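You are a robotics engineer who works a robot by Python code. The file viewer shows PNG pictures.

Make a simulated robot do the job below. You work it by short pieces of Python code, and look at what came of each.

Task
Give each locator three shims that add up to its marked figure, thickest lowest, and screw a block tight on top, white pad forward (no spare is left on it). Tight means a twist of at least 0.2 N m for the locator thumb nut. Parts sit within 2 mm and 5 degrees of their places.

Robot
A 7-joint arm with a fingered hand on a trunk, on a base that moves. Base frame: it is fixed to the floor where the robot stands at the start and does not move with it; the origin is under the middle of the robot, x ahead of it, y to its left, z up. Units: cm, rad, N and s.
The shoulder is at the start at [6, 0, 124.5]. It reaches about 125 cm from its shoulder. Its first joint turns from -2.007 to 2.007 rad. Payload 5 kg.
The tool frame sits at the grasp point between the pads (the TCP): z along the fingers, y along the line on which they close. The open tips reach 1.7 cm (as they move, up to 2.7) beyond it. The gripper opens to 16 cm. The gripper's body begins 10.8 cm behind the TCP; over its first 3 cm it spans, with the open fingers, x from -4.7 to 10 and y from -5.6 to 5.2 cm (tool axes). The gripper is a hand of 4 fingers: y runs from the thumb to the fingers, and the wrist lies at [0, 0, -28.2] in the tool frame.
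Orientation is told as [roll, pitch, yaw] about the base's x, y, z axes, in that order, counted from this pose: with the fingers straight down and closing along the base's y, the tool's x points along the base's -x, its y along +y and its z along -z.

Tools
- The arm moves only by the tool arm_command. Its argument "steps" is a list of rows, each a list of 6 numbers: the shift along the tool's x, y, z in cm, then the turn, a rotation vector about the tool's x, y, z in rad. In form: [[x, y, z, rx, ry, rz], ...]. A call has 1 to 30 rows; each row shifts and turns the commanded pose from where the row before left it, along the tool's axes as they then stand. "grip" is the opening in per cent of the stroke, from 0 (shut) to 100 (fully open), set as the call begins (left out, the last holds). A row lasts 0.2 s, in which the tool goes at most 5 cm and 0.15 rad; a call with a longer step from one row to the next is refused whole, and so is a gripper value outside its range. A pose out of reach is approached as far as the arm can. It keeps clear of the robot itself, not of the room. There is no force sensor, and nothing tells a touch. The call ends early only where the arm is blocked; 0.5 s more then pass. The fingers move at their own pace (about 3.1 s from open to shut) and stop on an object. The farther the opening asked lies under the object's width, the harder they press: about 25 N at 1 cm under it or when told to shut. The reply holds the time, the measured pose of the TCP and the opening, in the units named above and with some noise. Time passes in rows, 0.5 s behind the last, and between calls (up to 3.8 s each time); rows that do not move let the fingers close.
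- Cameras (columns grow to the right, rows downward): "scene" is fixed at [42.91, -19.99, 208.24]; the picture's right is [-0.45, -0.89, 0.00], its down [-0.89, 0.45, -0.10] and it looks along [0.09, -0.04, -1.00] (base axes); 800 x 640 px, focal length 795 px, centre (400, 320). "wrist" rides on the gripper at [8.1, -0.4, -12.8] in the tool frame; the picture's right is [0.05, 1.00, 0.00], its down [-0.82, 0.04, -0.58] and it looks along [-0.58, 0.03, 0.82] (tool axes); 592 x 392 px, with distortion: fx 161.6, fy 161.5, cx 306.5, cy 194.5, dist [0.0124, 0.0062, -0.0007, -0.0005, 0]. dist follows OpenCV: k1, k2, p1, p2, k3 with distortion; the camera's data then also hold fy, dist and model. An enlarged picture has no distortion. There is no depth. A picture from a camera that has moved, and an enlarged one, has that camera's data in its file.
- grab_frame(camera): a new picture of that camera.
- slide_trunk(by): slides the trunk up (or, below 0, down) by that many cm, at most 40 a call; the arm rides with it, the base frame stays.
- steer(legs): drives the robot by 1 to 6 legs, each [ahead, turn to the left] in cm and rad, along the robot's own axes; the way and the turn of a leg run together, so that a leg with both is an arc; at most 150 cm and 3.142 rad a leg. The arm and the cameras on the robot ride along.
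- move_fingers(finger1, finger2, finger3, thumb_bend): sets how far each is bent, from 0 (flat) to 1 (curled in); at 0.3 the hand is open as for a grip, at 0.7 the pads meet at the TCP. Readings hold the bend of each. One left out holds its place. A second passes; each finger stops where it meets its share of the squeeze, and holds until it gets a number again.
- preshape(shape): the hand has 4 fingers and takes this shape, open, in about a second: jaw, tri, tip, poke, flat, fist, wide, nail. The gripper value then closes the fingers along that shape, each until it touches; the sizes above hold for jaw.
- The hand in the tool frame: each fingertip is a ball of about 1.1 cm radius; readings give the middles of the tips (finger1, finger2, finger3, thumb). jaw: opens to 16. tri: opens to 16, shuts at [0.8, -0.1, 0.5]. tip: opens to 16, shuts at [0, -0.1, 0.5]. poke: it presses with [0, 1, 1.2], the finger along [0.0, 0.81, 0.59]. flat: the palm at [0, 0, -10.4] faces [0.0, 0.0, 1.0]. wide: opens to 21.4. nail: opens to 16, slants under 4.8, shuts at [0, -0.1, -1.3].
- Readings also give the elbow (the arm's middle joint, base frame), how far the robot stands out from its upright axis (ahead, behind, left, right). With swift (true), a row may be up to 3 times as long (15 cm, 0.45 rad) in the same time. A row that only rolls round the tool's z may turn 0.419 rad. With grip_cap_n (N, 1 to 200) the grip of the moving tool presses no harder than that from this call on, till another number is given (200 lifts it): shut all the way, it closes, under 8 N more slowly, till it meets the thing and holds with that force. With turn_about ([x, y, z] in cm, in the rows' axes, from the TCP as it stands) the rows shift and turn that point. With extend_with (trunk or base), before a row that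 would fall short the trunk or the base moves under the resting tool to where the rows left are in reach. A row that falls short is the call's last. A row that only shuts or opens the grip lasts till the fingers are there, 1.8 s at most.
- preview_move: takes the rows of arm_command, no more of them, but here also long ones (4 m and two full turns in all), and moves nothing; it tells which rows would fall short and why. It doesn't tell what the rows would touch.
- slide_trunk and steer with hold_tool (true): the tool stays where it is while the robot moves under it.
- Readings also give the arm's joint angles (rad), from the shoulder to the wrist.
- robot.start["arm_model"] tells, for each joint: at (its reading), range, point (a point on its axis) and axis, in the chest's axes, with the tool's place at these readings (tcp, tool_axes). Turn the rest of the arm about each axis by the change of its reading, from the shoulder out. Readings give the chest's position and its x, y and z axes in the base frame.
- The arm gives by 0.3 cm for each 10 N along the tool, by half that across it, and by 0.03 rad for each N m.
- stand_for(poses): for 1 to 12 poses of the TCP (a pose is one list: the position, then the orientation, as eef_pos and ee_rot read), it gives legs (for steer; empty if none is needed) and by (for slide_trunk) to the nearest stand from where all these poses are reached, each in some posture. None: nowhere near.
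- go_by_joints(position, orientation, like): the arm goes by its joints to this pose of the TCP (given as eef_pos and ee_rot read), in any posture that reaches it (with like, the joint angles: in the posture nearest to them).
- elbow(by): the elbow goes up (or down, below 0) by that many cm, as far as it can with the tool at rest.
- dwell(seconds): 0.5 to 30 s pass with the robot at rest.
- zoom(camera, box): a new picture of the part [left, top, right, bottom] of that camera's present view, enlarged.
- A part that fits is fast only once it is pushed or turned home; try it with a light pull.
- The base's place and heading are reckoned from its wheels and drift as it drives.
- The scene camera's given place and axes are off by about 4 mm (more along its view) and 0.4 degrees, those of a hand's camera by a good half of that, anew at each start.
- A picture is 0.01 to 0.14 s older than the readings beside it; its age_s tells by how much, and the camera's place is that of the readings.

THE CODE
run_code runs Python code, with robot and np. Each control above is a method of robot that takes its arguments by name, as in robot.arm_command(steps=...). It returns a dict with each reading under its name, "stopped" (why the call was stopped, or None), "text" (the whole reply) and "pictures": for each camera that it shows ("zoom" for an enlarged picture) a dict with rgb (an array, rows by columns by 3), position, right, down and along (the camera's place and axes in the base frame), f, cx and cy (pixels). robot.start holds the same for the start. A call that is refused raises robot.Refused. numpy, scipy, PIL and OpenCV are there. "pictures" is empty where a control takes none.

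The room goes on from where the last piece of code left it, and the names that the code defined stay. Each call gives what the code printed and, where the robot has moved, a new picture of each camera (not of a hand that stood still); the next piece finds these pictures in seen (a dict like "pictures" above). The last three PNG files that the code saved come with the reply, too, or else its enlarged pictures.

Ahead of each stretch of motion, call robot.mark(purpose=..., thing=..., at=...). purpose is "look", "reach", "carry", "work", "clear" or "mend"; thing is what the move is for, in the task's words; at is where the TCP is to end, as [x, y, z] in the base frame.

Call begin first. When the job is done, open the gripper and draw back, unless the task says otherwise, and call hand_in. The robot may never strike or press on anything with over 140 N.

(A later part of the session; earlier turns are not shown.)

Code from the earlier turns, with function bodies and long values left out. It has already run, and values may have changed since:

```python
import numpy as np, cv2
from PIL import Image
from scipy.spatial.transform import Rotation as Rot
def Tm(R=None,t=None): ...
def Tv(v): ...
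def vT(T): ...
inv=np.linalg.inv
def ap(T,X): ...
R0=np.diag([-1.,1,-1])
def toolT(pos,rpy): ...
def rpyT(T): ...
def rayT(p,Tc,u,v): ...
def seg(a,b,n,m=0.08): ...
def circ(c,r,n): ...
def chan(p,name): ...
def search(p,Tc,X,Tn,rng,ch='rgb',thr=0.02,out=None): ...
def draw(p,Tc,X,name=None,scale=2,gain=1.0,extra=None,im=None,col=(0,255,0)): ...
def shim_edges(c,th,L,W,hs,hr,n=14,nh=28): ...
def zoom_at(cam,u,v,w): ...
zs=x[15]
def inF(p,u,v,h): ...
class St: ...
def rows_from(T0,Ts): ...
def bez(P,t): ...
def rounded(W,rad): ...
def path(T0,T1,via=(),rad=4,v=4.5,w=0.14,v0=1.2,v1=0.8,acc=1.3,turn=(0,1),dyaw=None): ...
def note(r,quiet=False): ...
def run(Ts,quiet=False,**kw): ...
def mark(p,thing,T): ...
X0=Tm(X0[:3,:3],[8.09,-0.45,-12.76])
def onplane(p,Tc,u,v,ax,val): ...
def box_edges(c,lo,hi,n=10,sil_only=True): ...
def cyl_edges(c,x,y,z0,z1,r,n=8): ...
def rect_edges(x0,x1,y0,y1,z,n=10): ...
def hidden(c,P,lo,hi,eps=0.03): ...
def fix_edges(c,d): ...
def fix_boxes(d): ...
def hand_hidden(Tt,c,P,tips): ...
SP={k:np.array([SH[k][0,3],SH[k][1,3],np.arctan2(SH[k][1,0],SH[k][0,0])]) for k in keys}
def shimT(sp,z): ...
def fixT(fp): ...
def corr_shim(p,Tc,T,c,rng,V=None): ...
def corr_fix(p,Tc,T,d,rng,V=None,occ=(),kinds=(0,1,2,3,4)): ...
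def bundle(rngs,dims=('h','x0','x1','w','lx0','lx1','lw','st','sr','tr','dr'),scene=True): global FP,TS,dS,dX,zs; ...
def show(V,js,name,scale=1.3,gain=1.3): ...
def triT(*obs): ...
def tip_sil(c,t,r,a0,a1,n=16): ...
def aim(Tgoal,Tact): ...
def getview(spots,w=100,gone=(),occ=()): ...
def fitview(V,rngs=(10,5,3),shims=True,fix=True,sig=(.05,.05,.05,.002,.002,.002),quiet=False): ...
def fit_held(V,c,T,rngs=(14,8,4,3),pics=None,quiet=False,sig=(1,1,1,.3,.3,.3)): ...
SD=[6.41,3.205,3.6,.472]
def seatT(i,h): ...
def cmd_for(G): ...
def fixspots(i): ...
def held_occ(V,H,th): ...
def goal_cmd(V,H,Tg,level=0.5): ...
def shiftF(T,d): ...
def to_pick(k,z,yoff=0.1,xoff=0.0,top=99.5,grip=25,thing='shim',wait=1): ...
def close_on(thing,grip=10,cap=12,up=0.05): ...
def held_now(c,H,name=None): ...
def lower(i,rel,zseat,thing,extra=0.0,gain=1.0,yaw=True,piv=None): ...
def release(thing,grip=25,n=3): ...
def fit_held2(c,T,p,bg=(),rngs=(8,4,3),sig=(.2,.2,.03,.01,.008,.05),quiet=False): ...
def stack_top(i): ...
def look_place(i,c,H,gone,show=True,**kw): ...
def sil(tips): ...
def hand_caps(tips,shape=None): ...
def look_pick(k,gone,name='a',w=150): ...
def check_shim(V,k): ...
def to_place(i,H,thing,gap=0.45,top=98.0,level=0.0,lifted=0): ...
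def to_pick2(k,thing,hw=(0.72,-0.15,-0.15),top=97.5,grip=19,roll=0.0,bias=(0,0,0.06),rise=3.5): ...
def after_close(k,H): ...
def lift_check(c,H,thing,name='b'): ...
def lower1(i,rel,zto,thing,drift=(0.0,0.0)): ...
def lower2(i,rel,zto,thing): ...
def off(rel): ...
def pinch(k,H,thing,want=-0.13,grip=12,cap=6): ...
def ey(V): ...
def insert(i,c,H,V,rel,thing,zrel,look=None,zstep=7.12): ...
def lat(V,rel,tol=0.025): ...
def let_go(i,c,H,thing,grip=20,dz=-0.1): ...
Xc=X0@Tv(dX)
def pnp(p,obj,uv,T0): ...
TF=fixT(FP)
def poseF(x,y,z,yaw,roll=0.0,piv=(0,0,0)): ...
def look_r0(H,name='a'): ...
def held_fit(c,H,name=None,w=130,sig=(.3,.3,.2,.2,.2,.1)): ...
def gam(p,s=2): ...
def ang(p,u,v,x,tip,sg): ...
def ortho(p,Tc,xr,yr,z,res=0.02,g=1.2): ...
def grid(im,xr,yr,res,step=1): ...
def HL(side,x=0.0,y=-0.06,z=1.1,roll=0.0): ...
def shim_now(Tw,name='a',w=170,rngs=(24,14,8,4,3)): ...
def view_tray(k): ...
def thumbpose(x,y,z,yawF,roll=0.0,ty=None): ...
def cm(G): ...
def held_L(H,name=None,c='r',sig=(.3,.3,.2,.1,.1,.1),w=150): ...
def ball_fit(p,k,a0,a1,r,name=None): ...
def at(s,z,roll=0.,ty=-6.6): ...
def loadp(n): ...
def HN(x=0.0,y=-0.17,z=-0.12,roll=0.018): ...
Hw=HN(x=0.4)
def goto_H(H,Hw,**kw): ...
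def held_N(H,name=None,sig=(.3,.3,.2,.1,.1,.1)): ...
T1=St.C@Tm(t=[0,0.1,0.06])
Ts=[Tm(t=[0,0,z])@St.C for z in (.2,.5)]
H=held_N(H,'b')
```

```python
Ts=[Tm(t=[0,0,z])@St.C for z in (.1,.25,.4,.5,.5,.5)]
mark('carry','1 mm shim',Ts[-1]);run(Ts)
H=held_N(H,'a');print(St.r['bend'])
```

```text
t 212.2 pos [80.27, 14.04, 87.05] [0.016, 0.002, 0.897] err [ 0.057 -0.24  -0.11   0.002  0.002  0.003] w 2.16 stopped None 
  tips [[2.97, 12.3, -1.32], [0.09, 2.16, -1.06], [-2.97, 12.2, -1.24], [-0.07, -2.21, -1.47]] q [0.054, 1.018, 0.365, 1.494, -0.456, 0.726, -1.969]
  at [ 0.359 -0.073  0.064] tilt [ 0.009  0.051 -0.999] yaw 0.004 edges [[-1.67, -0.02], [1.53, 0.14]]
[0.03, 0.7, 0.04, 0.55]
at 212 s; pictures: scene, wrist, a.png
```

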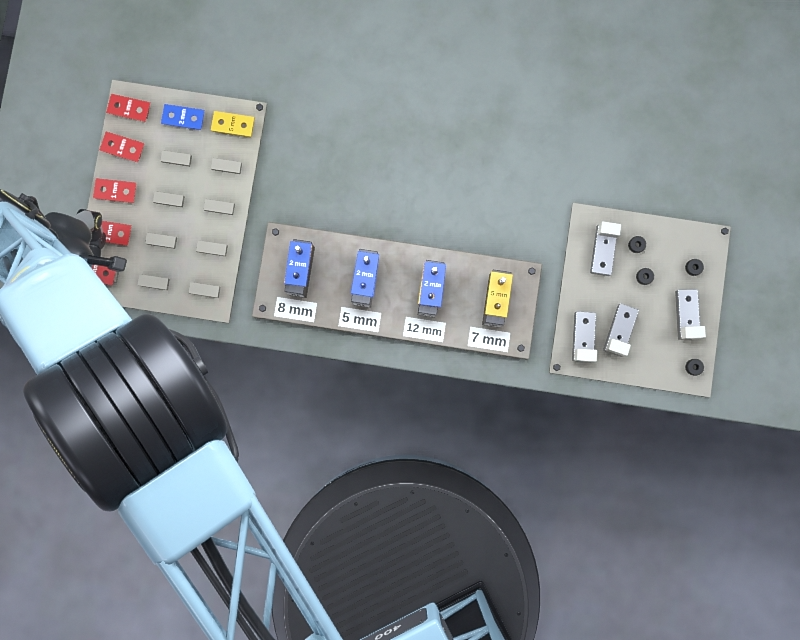

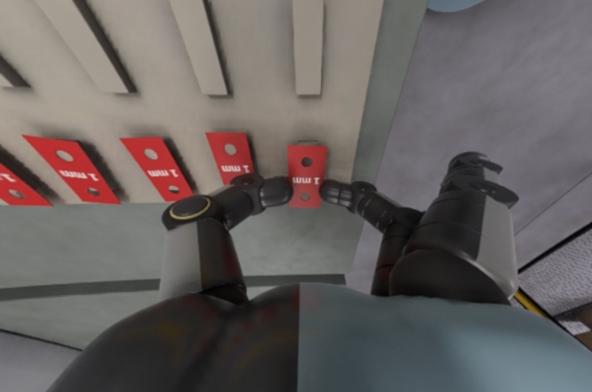

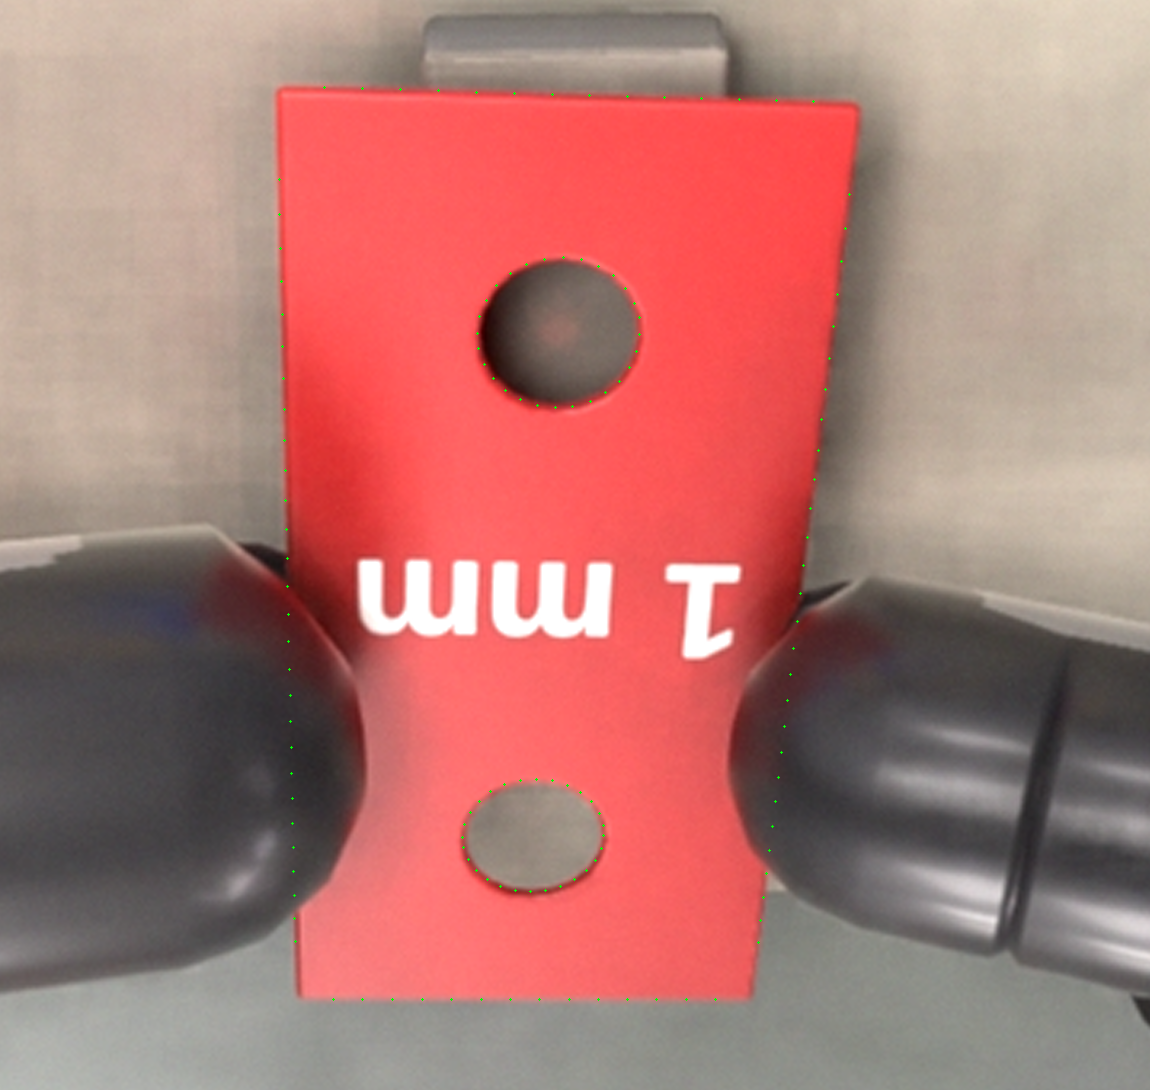

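```python
Ts=[Tm(t=[0,0,-z])@St.C for z in (.2,.42,.55)]
mark('mend','1 mm shim',Ts[-1]);run(Ts)
H=held_N(H,'a')
note(robot.dwell(seconds=1.5),quiet=True);H=held_N(H,'b');print(St.r['width'],St.tips)
q=zoom_at('wrist',306,183,60);Image.fromarray(gam(q,2)).save('c.png')
```

```text
t 213.3 pos [80.09, 14.02, 86.48] [0.016, 0.002, 0.897] err [ 0.184 -0.112 -0.088  0.002  0.002  0.003] w 2.24 stopped None 
  tips [[3.08, 12.5, -1.56], [0.02, 2.13, -1.1], [-2.92, 12.4, -1.49], [0.03, -2.39, -1.42]] q [0.052, 1.023, 0.361, 1.496, -0.457, 0.717, -1.967]
  at [ 0.276 -0.072  0.213] tilt [ 0.013  0.143 -0.99 ] yaw 0.004 edges [[-1.65, -0.02], [1.51, 0.44]]
  at [ 0.295 -0.082  0.194] tilt [ 0.013  0.133 -0.991] yaw 0.005 edges [[-1.67, -0.02], [1.51, 0.4]]
2.24 [[ 3.08 12.5  -1.56]
 [ 0.02  2.13 -1.1 ]
 [-3.04 12.41 -1.52]
 [ 0.03 -2.39 -1.42]]
at 215 s; pictures: scene, wrist, a.png, b.png, c.png
```

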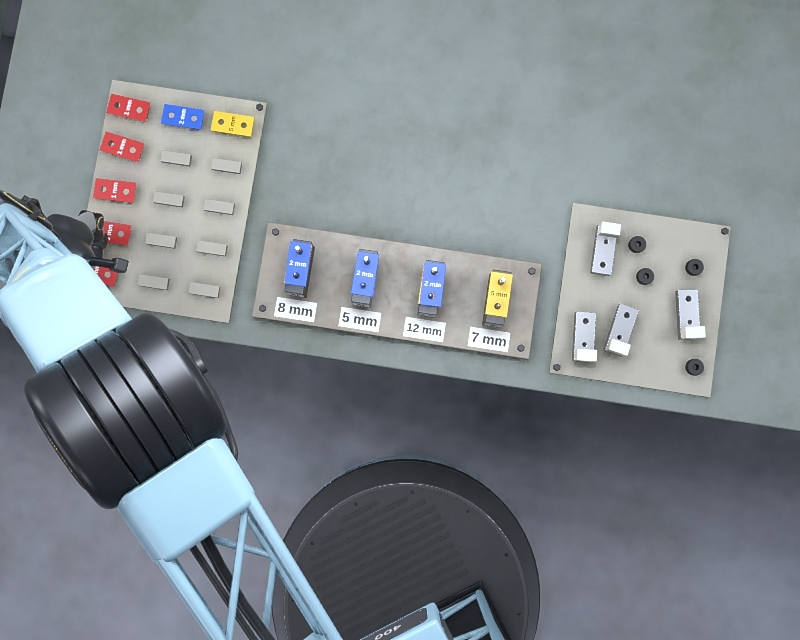

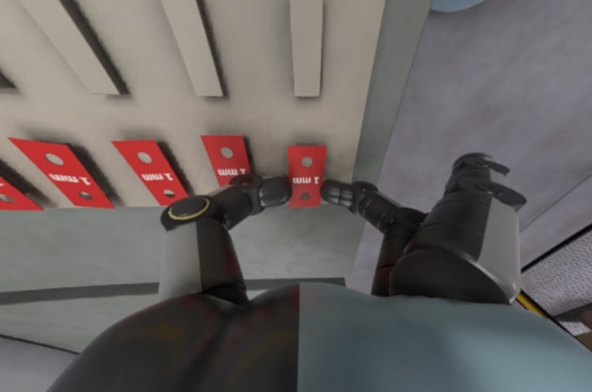

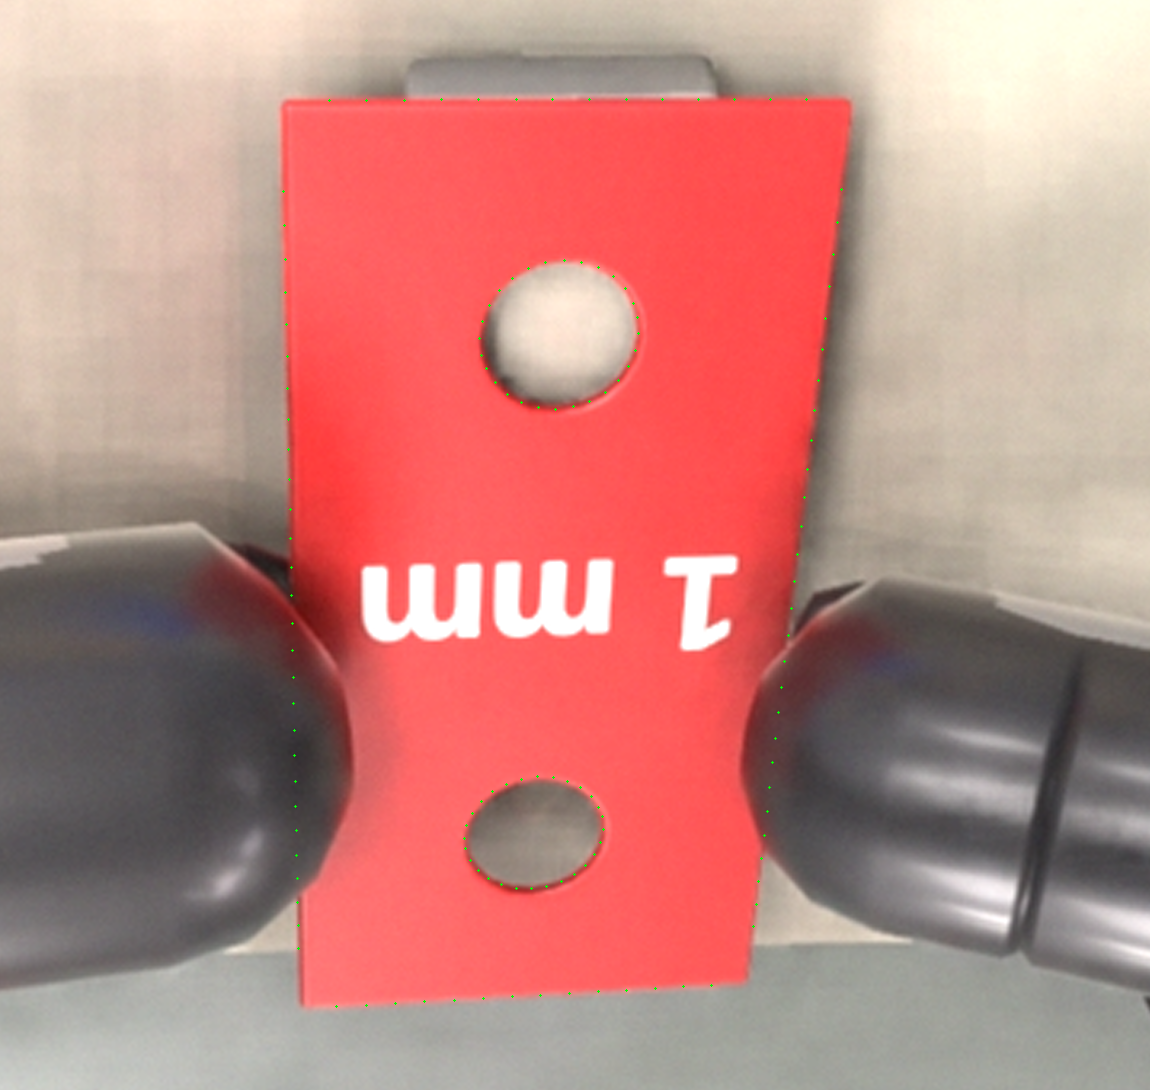

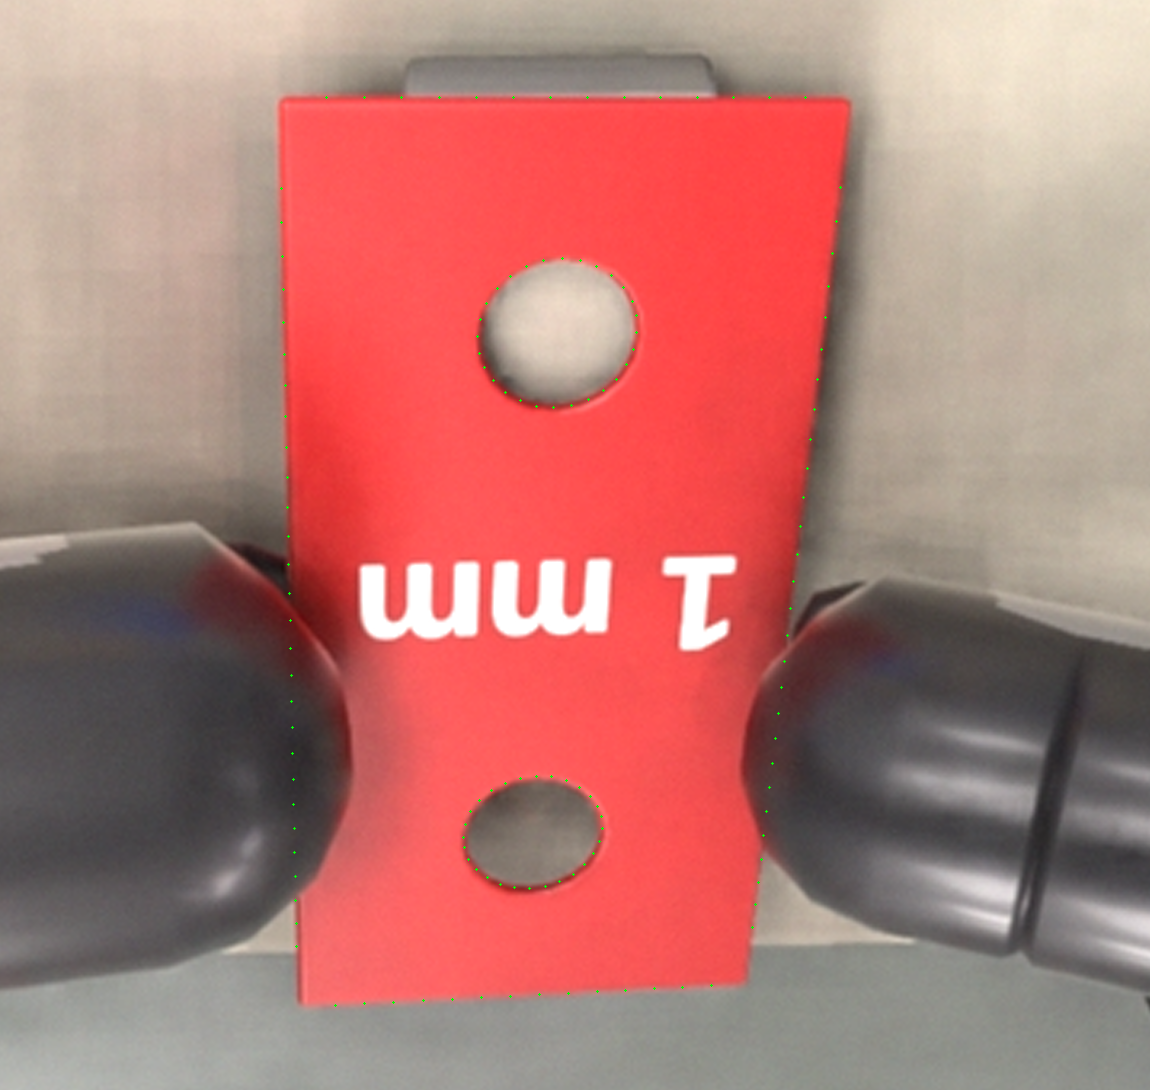

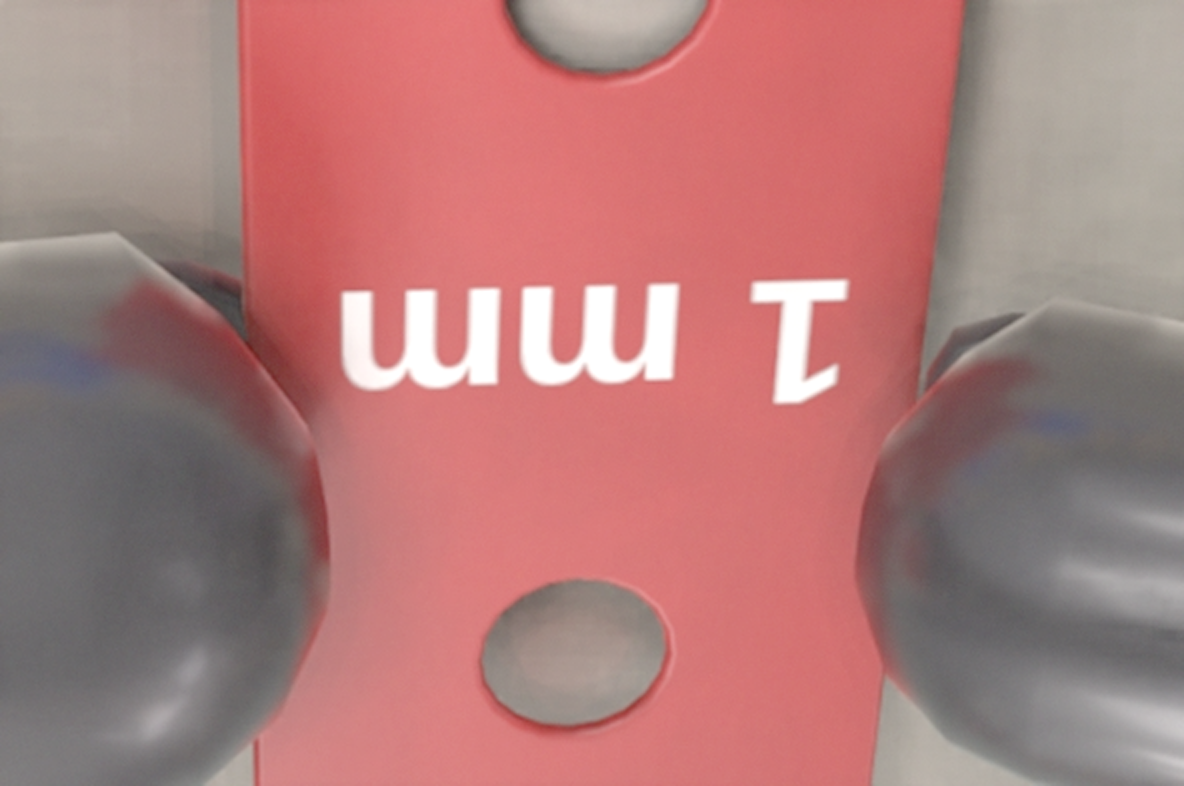

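```python
Ts=[Tm(t=[0,0,-z])@St.C for z in (.15,.28)]
mark('mend','1 mm shim',Ts[-1]);run(Ts,quiet=True)
T1=Tm(t=[0,0,-.06])@St.C@Tm(t=[0,0.06,0]);run([T1,T1],grip=16.3,grip_cap_n=12)
H=held_N(HN(x=.3,y=-.1,z=-.06),'a');print(St.r['bend'])
```

```text
t 216.2 pos [80.09, 14.18, 86.19] [0.016, 0.002, 0.897] err [ 0.059 -0.072 -0.136  0.002  0.002  0.003] w 2.59 stopped None 
  tips [[3.08, 12.5, -1.56], [0.0, 2.45, -1.26], [-3.04, 12.41, -1.52], [0.01, -2.57, -1.41]] q [0.051, 1.028, 0.361, 1.492, -0.459, 0.716, -1.965]
  at [ 0.319 -0.08  -0.031] tilt [ 0.007  0.015 -1.   ] yaw 0.005 edges [[-1.68, -0.06], [1.52, -0.01]]
[0.02, 0.69, 0.02, 0.53]
at 216 s; pictures: scene, wrist, a.png
```

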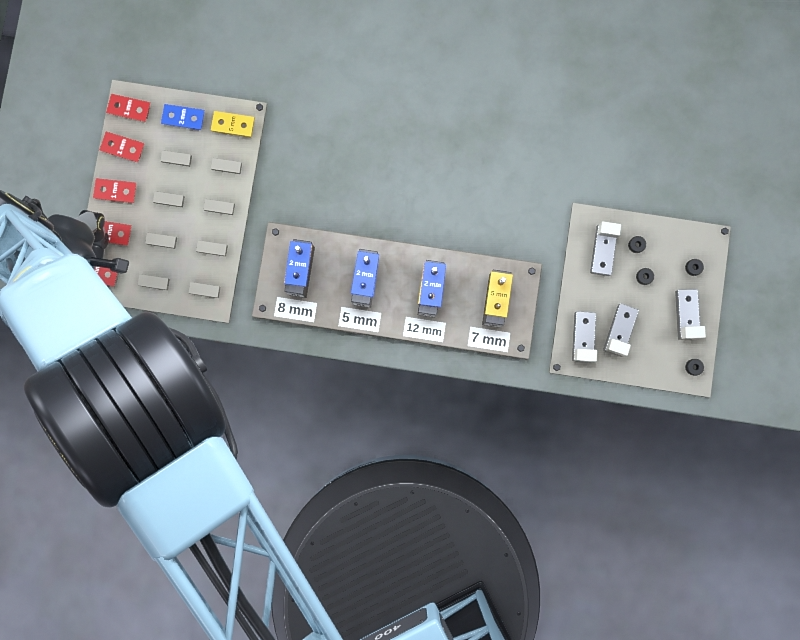

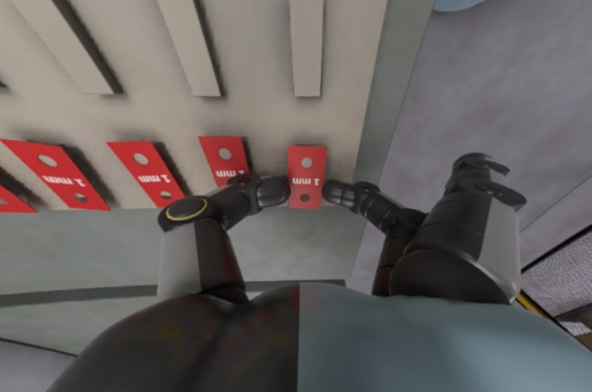

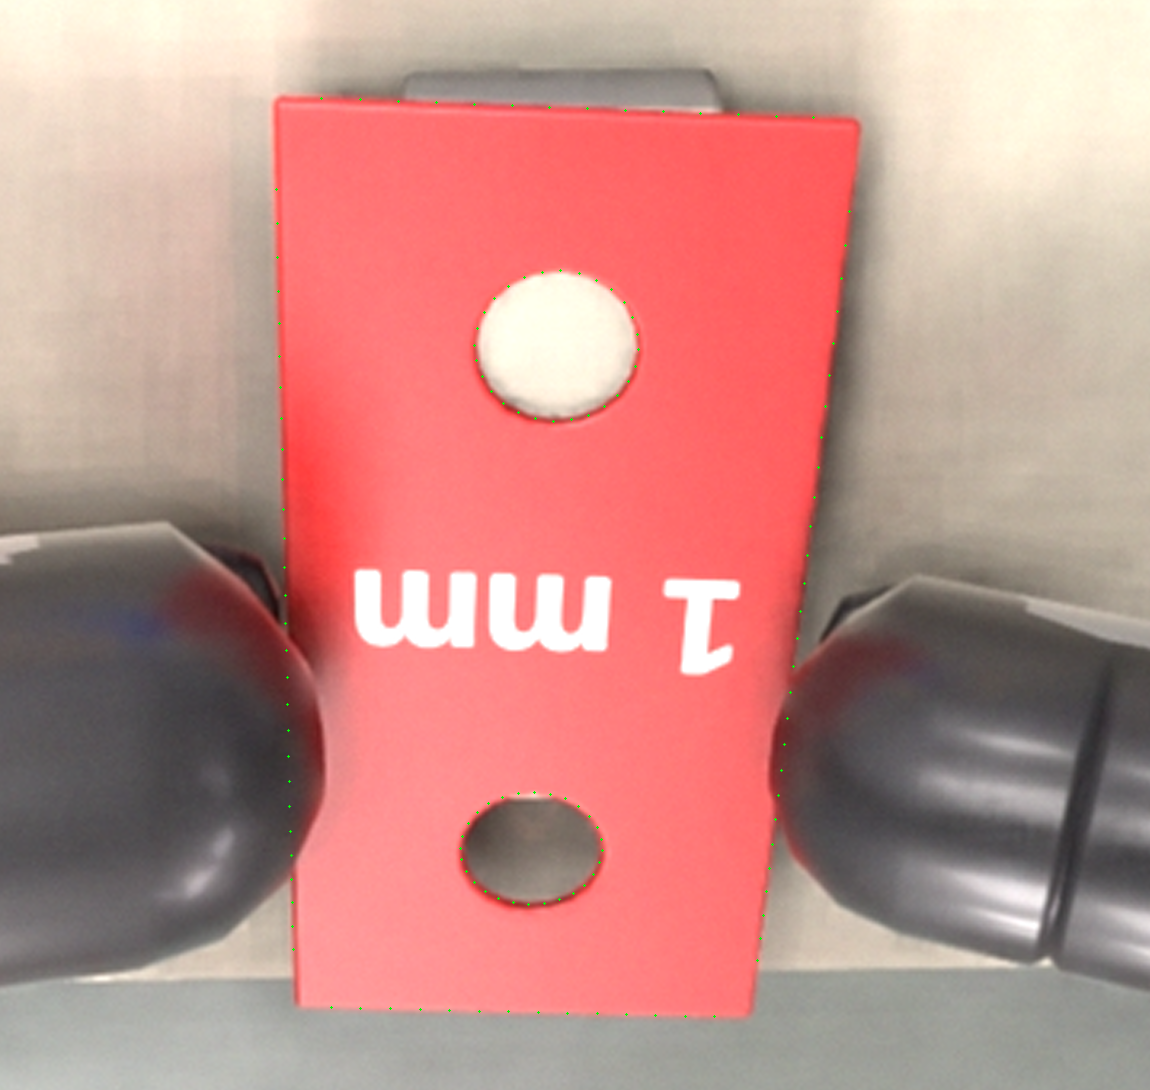

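```python
T1=St.C@Tm(t=[0,0.03,0.035]);mark('reach','1 mm shim',T1)
run([T1,T1,T1,T1],grip=12.4,grip_cap_n=1);print(St.r['bend'])
H=held_N(H,'a')
note(robot.dwell(seconds=1.2));H=held_N(H,'b')
```

```text
t 218.2 pos [80.02, 14.23, 86.13] [0.016, 0.002, 0.897] err [ 0.063 -0.017 -0.11   0.002  0.002  0.003] w 2.19 stopped None 
  tips [[2.96, 11.95, -1.06], [0.0, 2.12, -1.22], [-2.96, 12.03, -0.98], [-0.02, -2.41, -1.37]] q [0.049, 1.028, 0.36, 1.494, -0.459, 0.714, -1.963]
[0.06, 0.7, 0.05, 0.55]
  at [ 0.318 -0.111 -0.016] tilt [ 0.006  0.016 -1.   ] yaw 0.005 edges [[-1.71, -0.04], [1.49, 0.01]]
t 219.4 pos [80.02, 14.23, 86.13] [0.016, 0.002, 0.897] err [ 0.063 -0.017 -0.11   0.002  0.002  0.003] w 2.14 stopped None 
  tips [[2.96, 11.95, -1.06], [0.0, 2.12, -1.22], [-2.94, 11.96, -1.09], [-0.02, -2.41, -1.37]] q [0.049, 1.028, 0.36, 1.494, -0.459, 0.714, -1.963]
  at [ 0.315 -0.112 -0.019] tilt [ 0.007  0.016 -1.   ] yaw 0.005 edges [[-1.71, -0.05], [1.49, 0.0]]
at 219 s; pictures: scene, wrist, a.png, b.png
```

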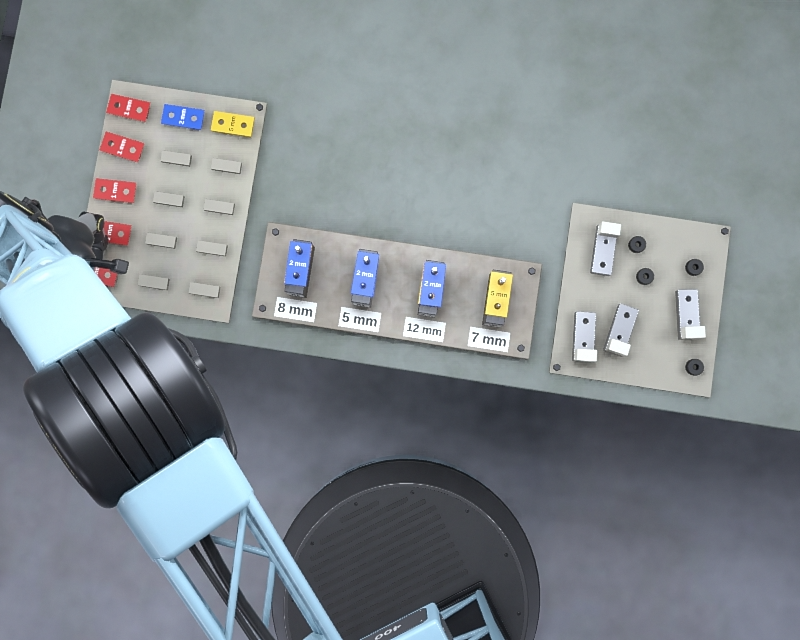

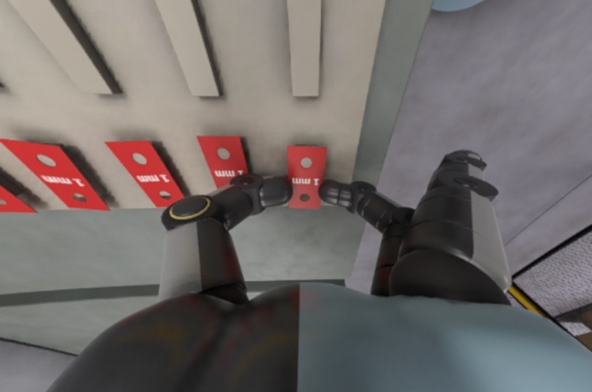

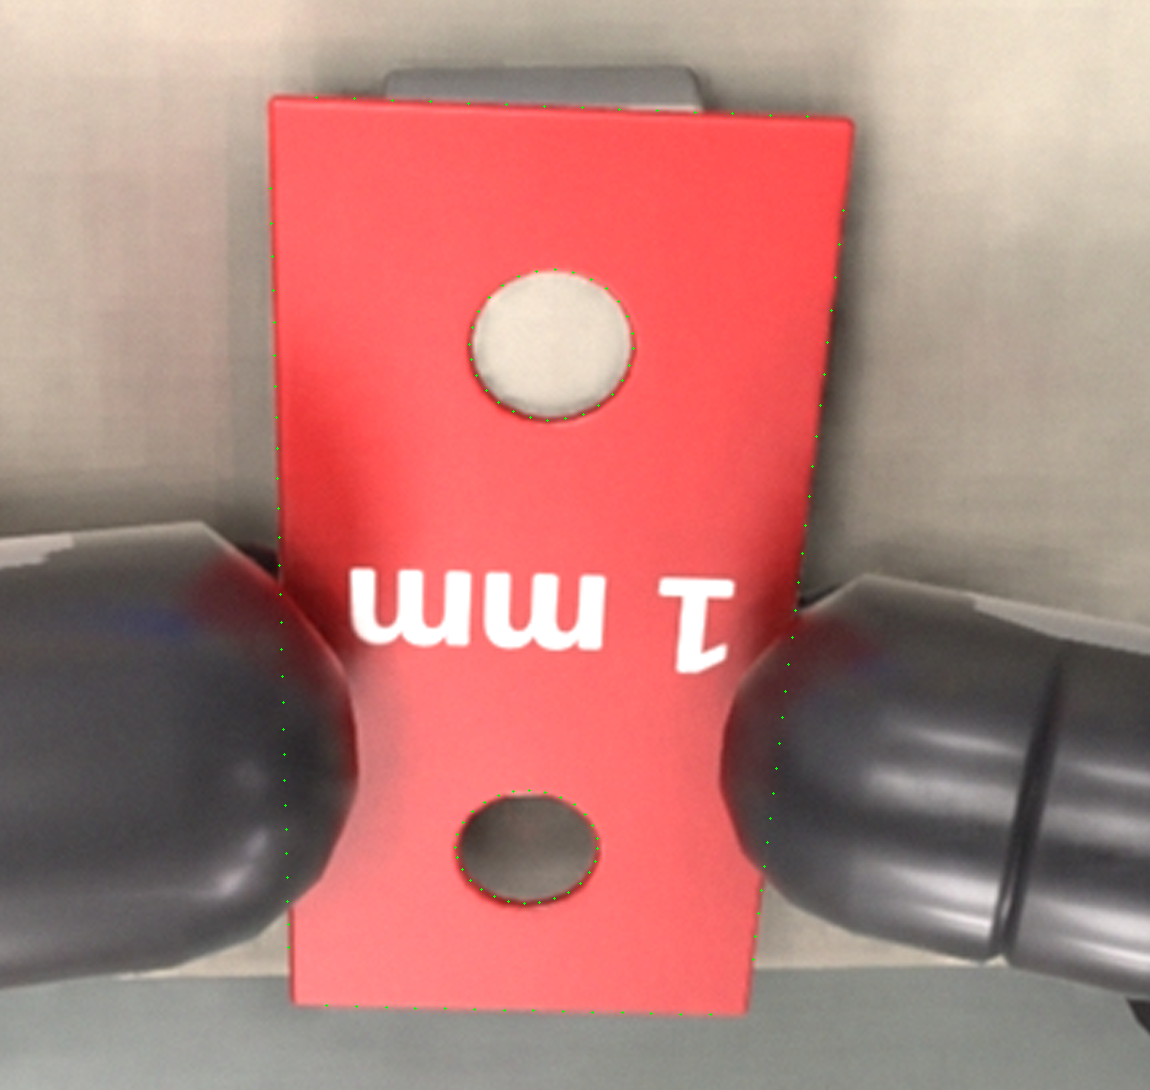

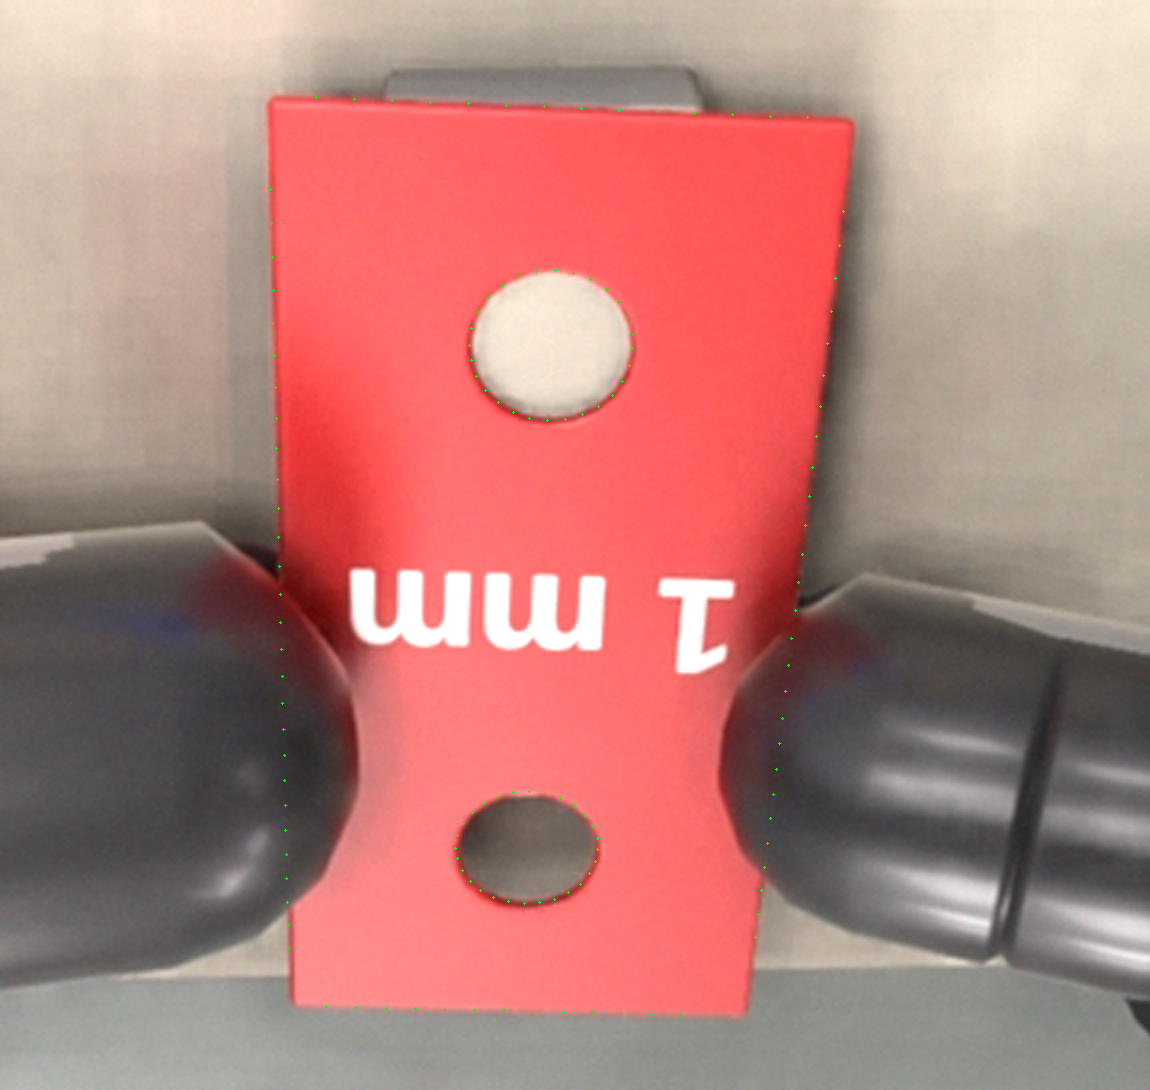

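```python
Ts=[Tm(t=[0,0,z])@St.C for z in (.18,.4)]
mark('carry','1 mm shim',Ts[-1]);run(Ts)
H=held_N(H,'a')
note(robot.dwell(seconds=1.2));H=held_N(H,'b')
note(robot.dwell(seconds=1.2));H=held_N(H,'c')
```

```text
t 220.2 pos [79.95, 14.24, 86.56] [0.016, 0.002, 0.897] err [ 0.099  0.045 -0.139  0.002  0.002  0.003] w 2.03 stopped None 
  tips [[2.96, 11.95, -1.06], [0.01, 2.0, -1.19], [-2.94, 11.96, -1.09], [-0.1, -2.28, -1.39]] q [0.052, 1.021, 0.363, 1.497, -0.459, 0.717, -1.965]
  at [ 0.315 -0.099  0.038] tilt [ 0.01   0.007 -1.   ] yaw 0.003 edges [[-1.7, 0.02], [1.5, 0.04]]
t 221.4 pos [79.95, 14.23, 86.56] [0.016, 0.002, 0.897] err [ 0.107  0.038 -0.139  0.002  0.002  0.003] w 1.95 stopped None 
  tips [[2.97, 12.17, -1.24], [0.01, 2.0, -1.19], [-3.0, 12.17, -1.19], [-0.1, -2.28, -1.39]] q [0.052, 1.021, 0.363, 1.497, -0.459, 0.717, -1.965]
  at [ 0.318 -0.098  0.073] tilt [ 0.008  0.023 -1.   ] yaw 0.005 edges [[-1.7, 0.03], [1.5, 0.11]]
t 222.6 pos [79.95, 14.23, 86.57] [0.016, 0.002, 0.897] err [ 0.107  0.039 -0.149  0.002  0.002  0.003] w 1.99 stopped None 
  tips [[3.01, 12.56, -1.52], [0.0, 2.11, -1.16], [-3.03, 12.51, -1.46], [0.03, -2.12, -1.4]] q [0.052, 1.021, 0.363, 1.497, -0.459, 0.717, -1.965]
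  at [0.325 0.007 0.253] tilt [ 0.009  0.157 -0.988] yaw 0.006 edges [[-1.57, -0.0], [1.59, 0.5]]
at 223 s; pictures: scene, wrist, a.png, b.png, c.png
```

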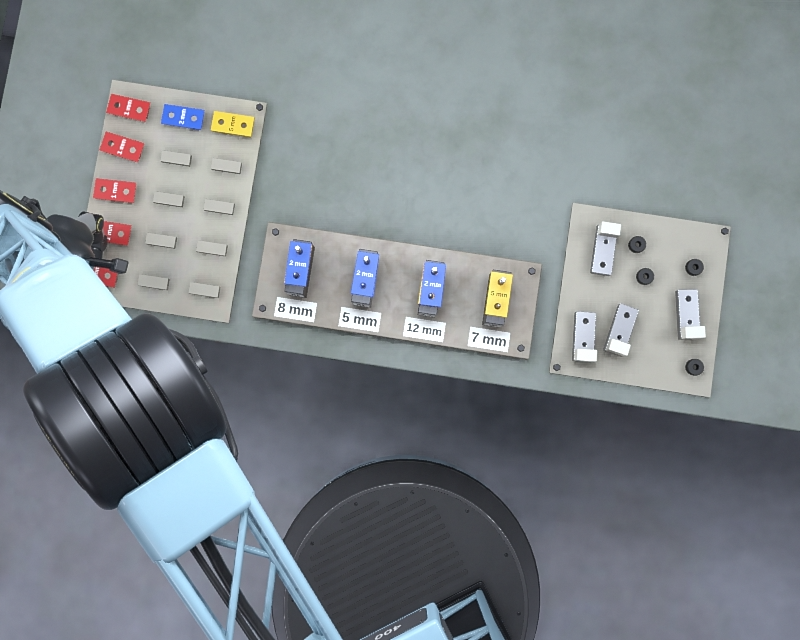

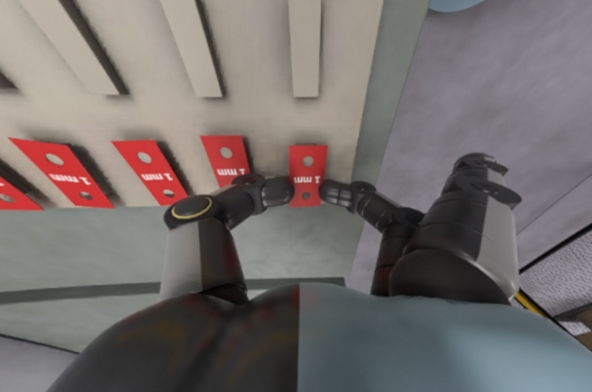

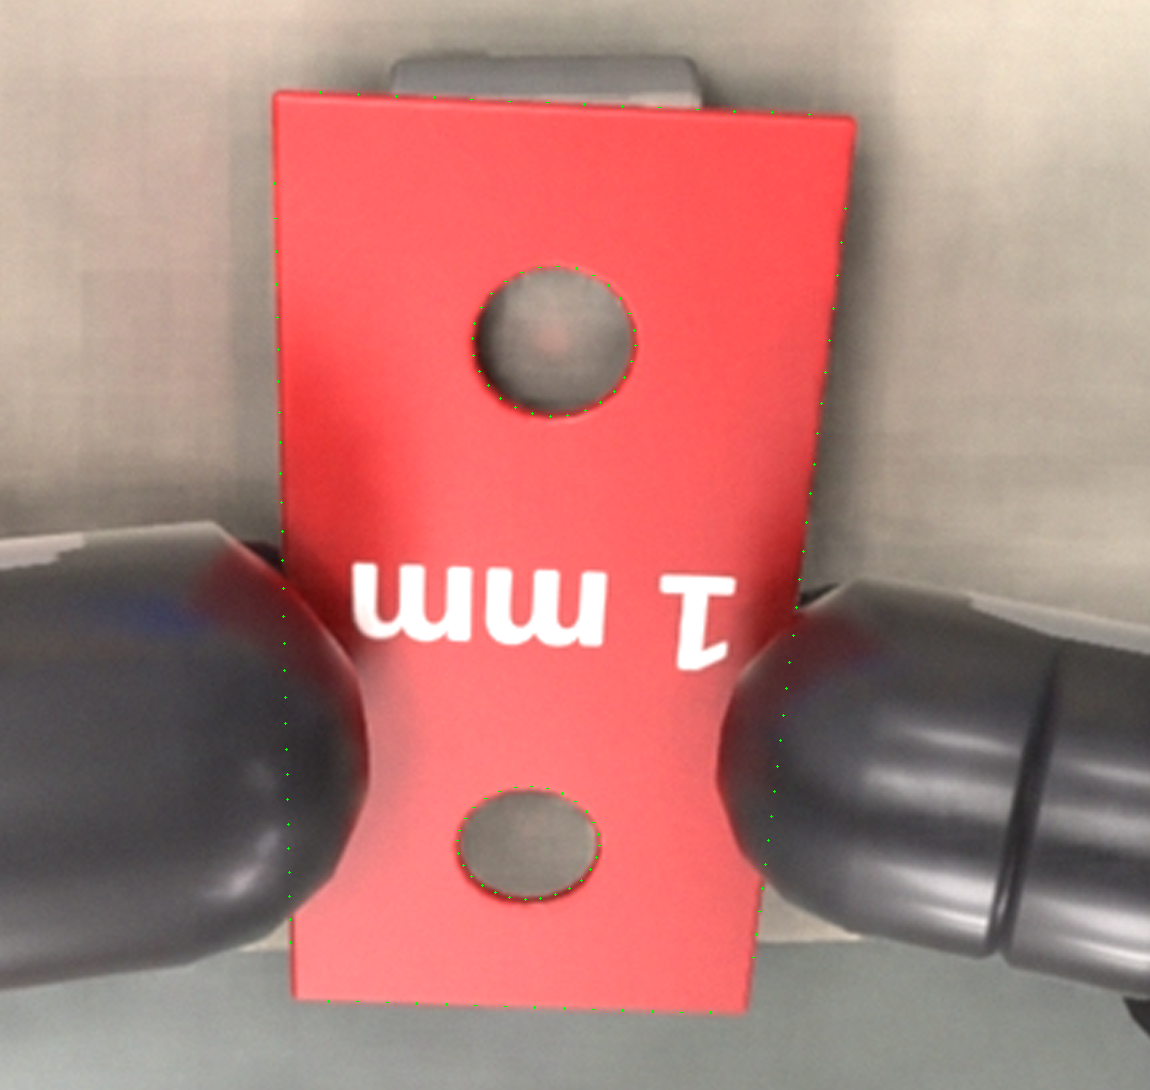

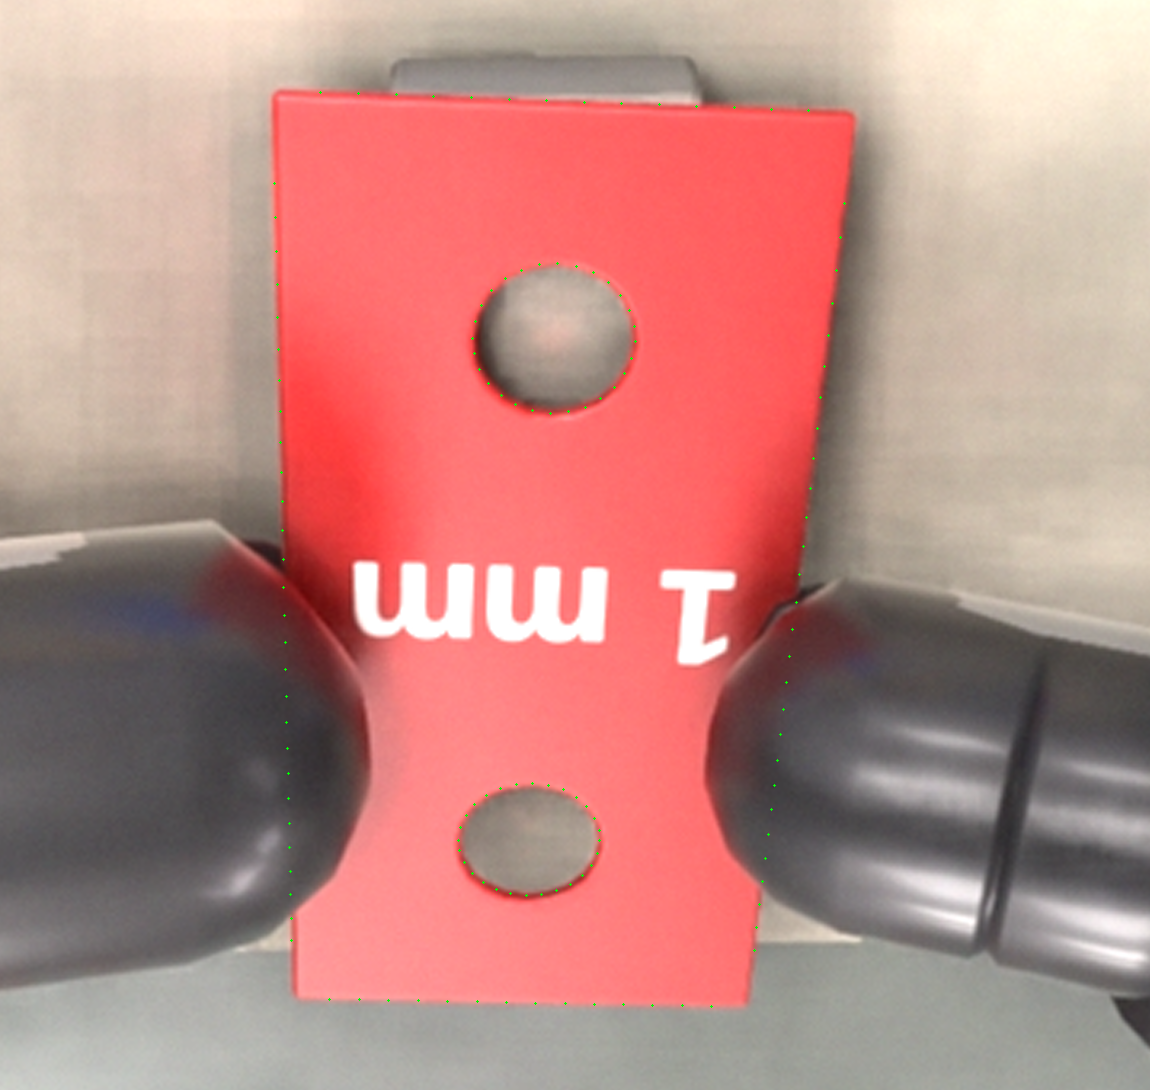

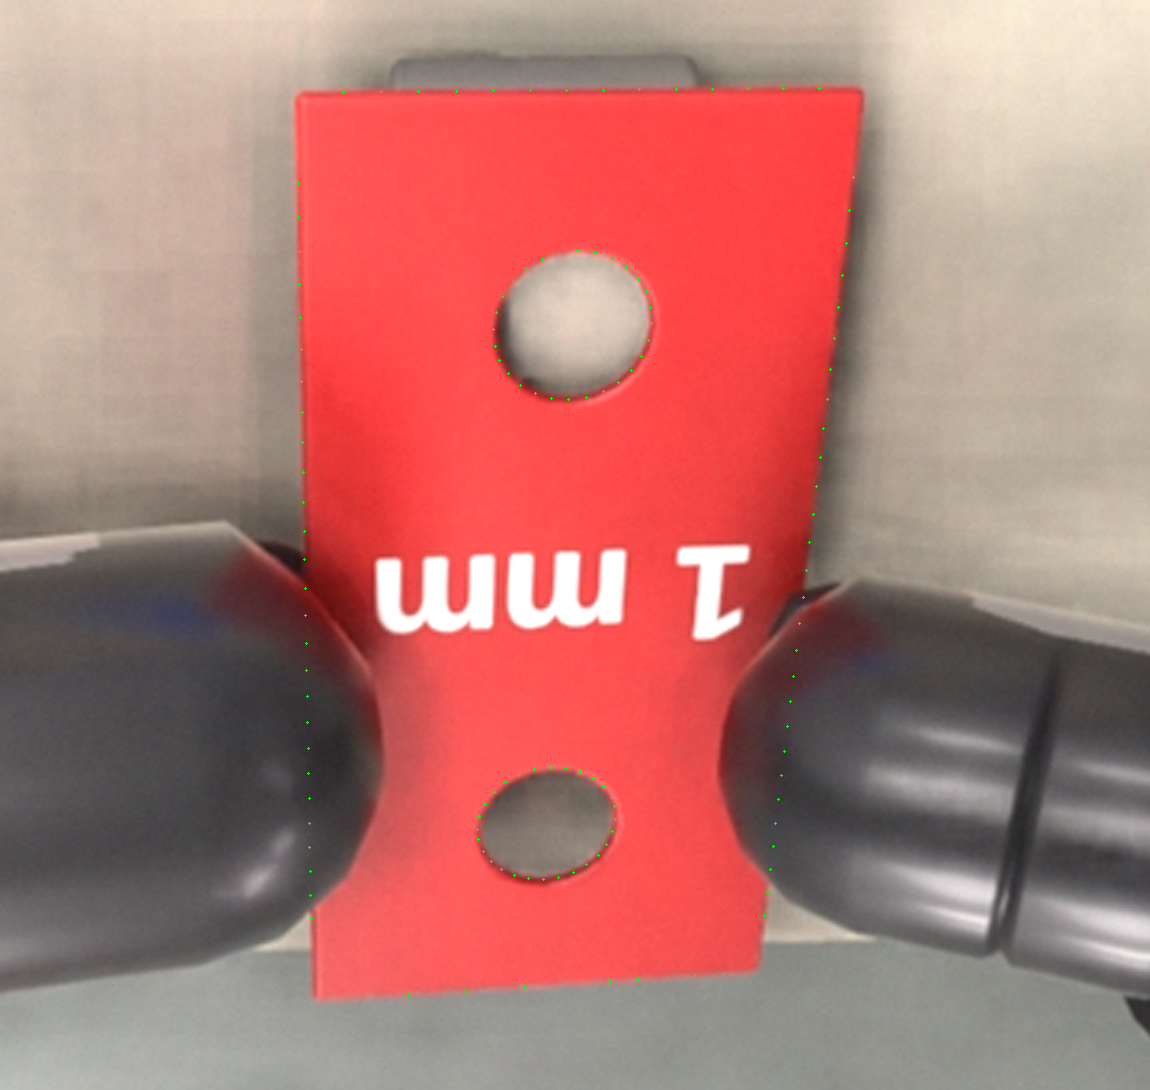

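```python
T1=Tm(t=[0,0,-.2])@St.C;mark('mend','1 mm shim',T1)
run([Tm(t=[0,0,-.1])@St.C,T1,T1],grip=17,grip_cap_n=12)
H=held_N(HN(x=.3,y=0,z=.2),'a')
BETA=0.22
def HP(x=0.25,y=-0.12,z=0.05,roll=0.0,beta=None):
    b=BETA if beta is None else beta
    return Tm(t=[0,y,z])@Tv(np.array([0,0,0,roll,b,0.]))@Tm(R0,[x,0,0])
G=shimT(SP['r',0],zs)@inv(HP());print('tool z axis in F',inv(TF)[:3,:3]@G[:3,2],'spare tips F',ap(inv(TF)@G,[[3,12,-1],[-3,12,-1]]),'cam',ap(inv(TF)@G,Xc[:3,3]))
```

```text
t 223.8 pos [80.06, 14.11, 86.33] [0.016, 0.002, 0.897] err [ 0.132 -0.123 -0.112  0.002  0.002  0.003] w 2.54 stopped None 
  tips [[3.01, 12.56, -1.52], [0.02, 2.44, -1.22], [-3.03, 12.51, -1.46], [-0.05, -2.68, -1.37]] q [0.051, 1.026, 0.361, 1.496, -0.459, 0.716, -1.963]
  at [0.361 0.023 0.115] tilt [ 0.008  0.018 -1.   ] yaw 0.007 edges [[-1.57, 0.08], [1.63, 0.14]]
tool z axis in F [ 0.011  0.218 -0.976] spare tips F [[-17.496  28.908   0.197]
 [-17.187  34.756   1.506]] cam [-5.481 20.938 10.642]
at 224 s; pictures: scene, wrist, a.png
```

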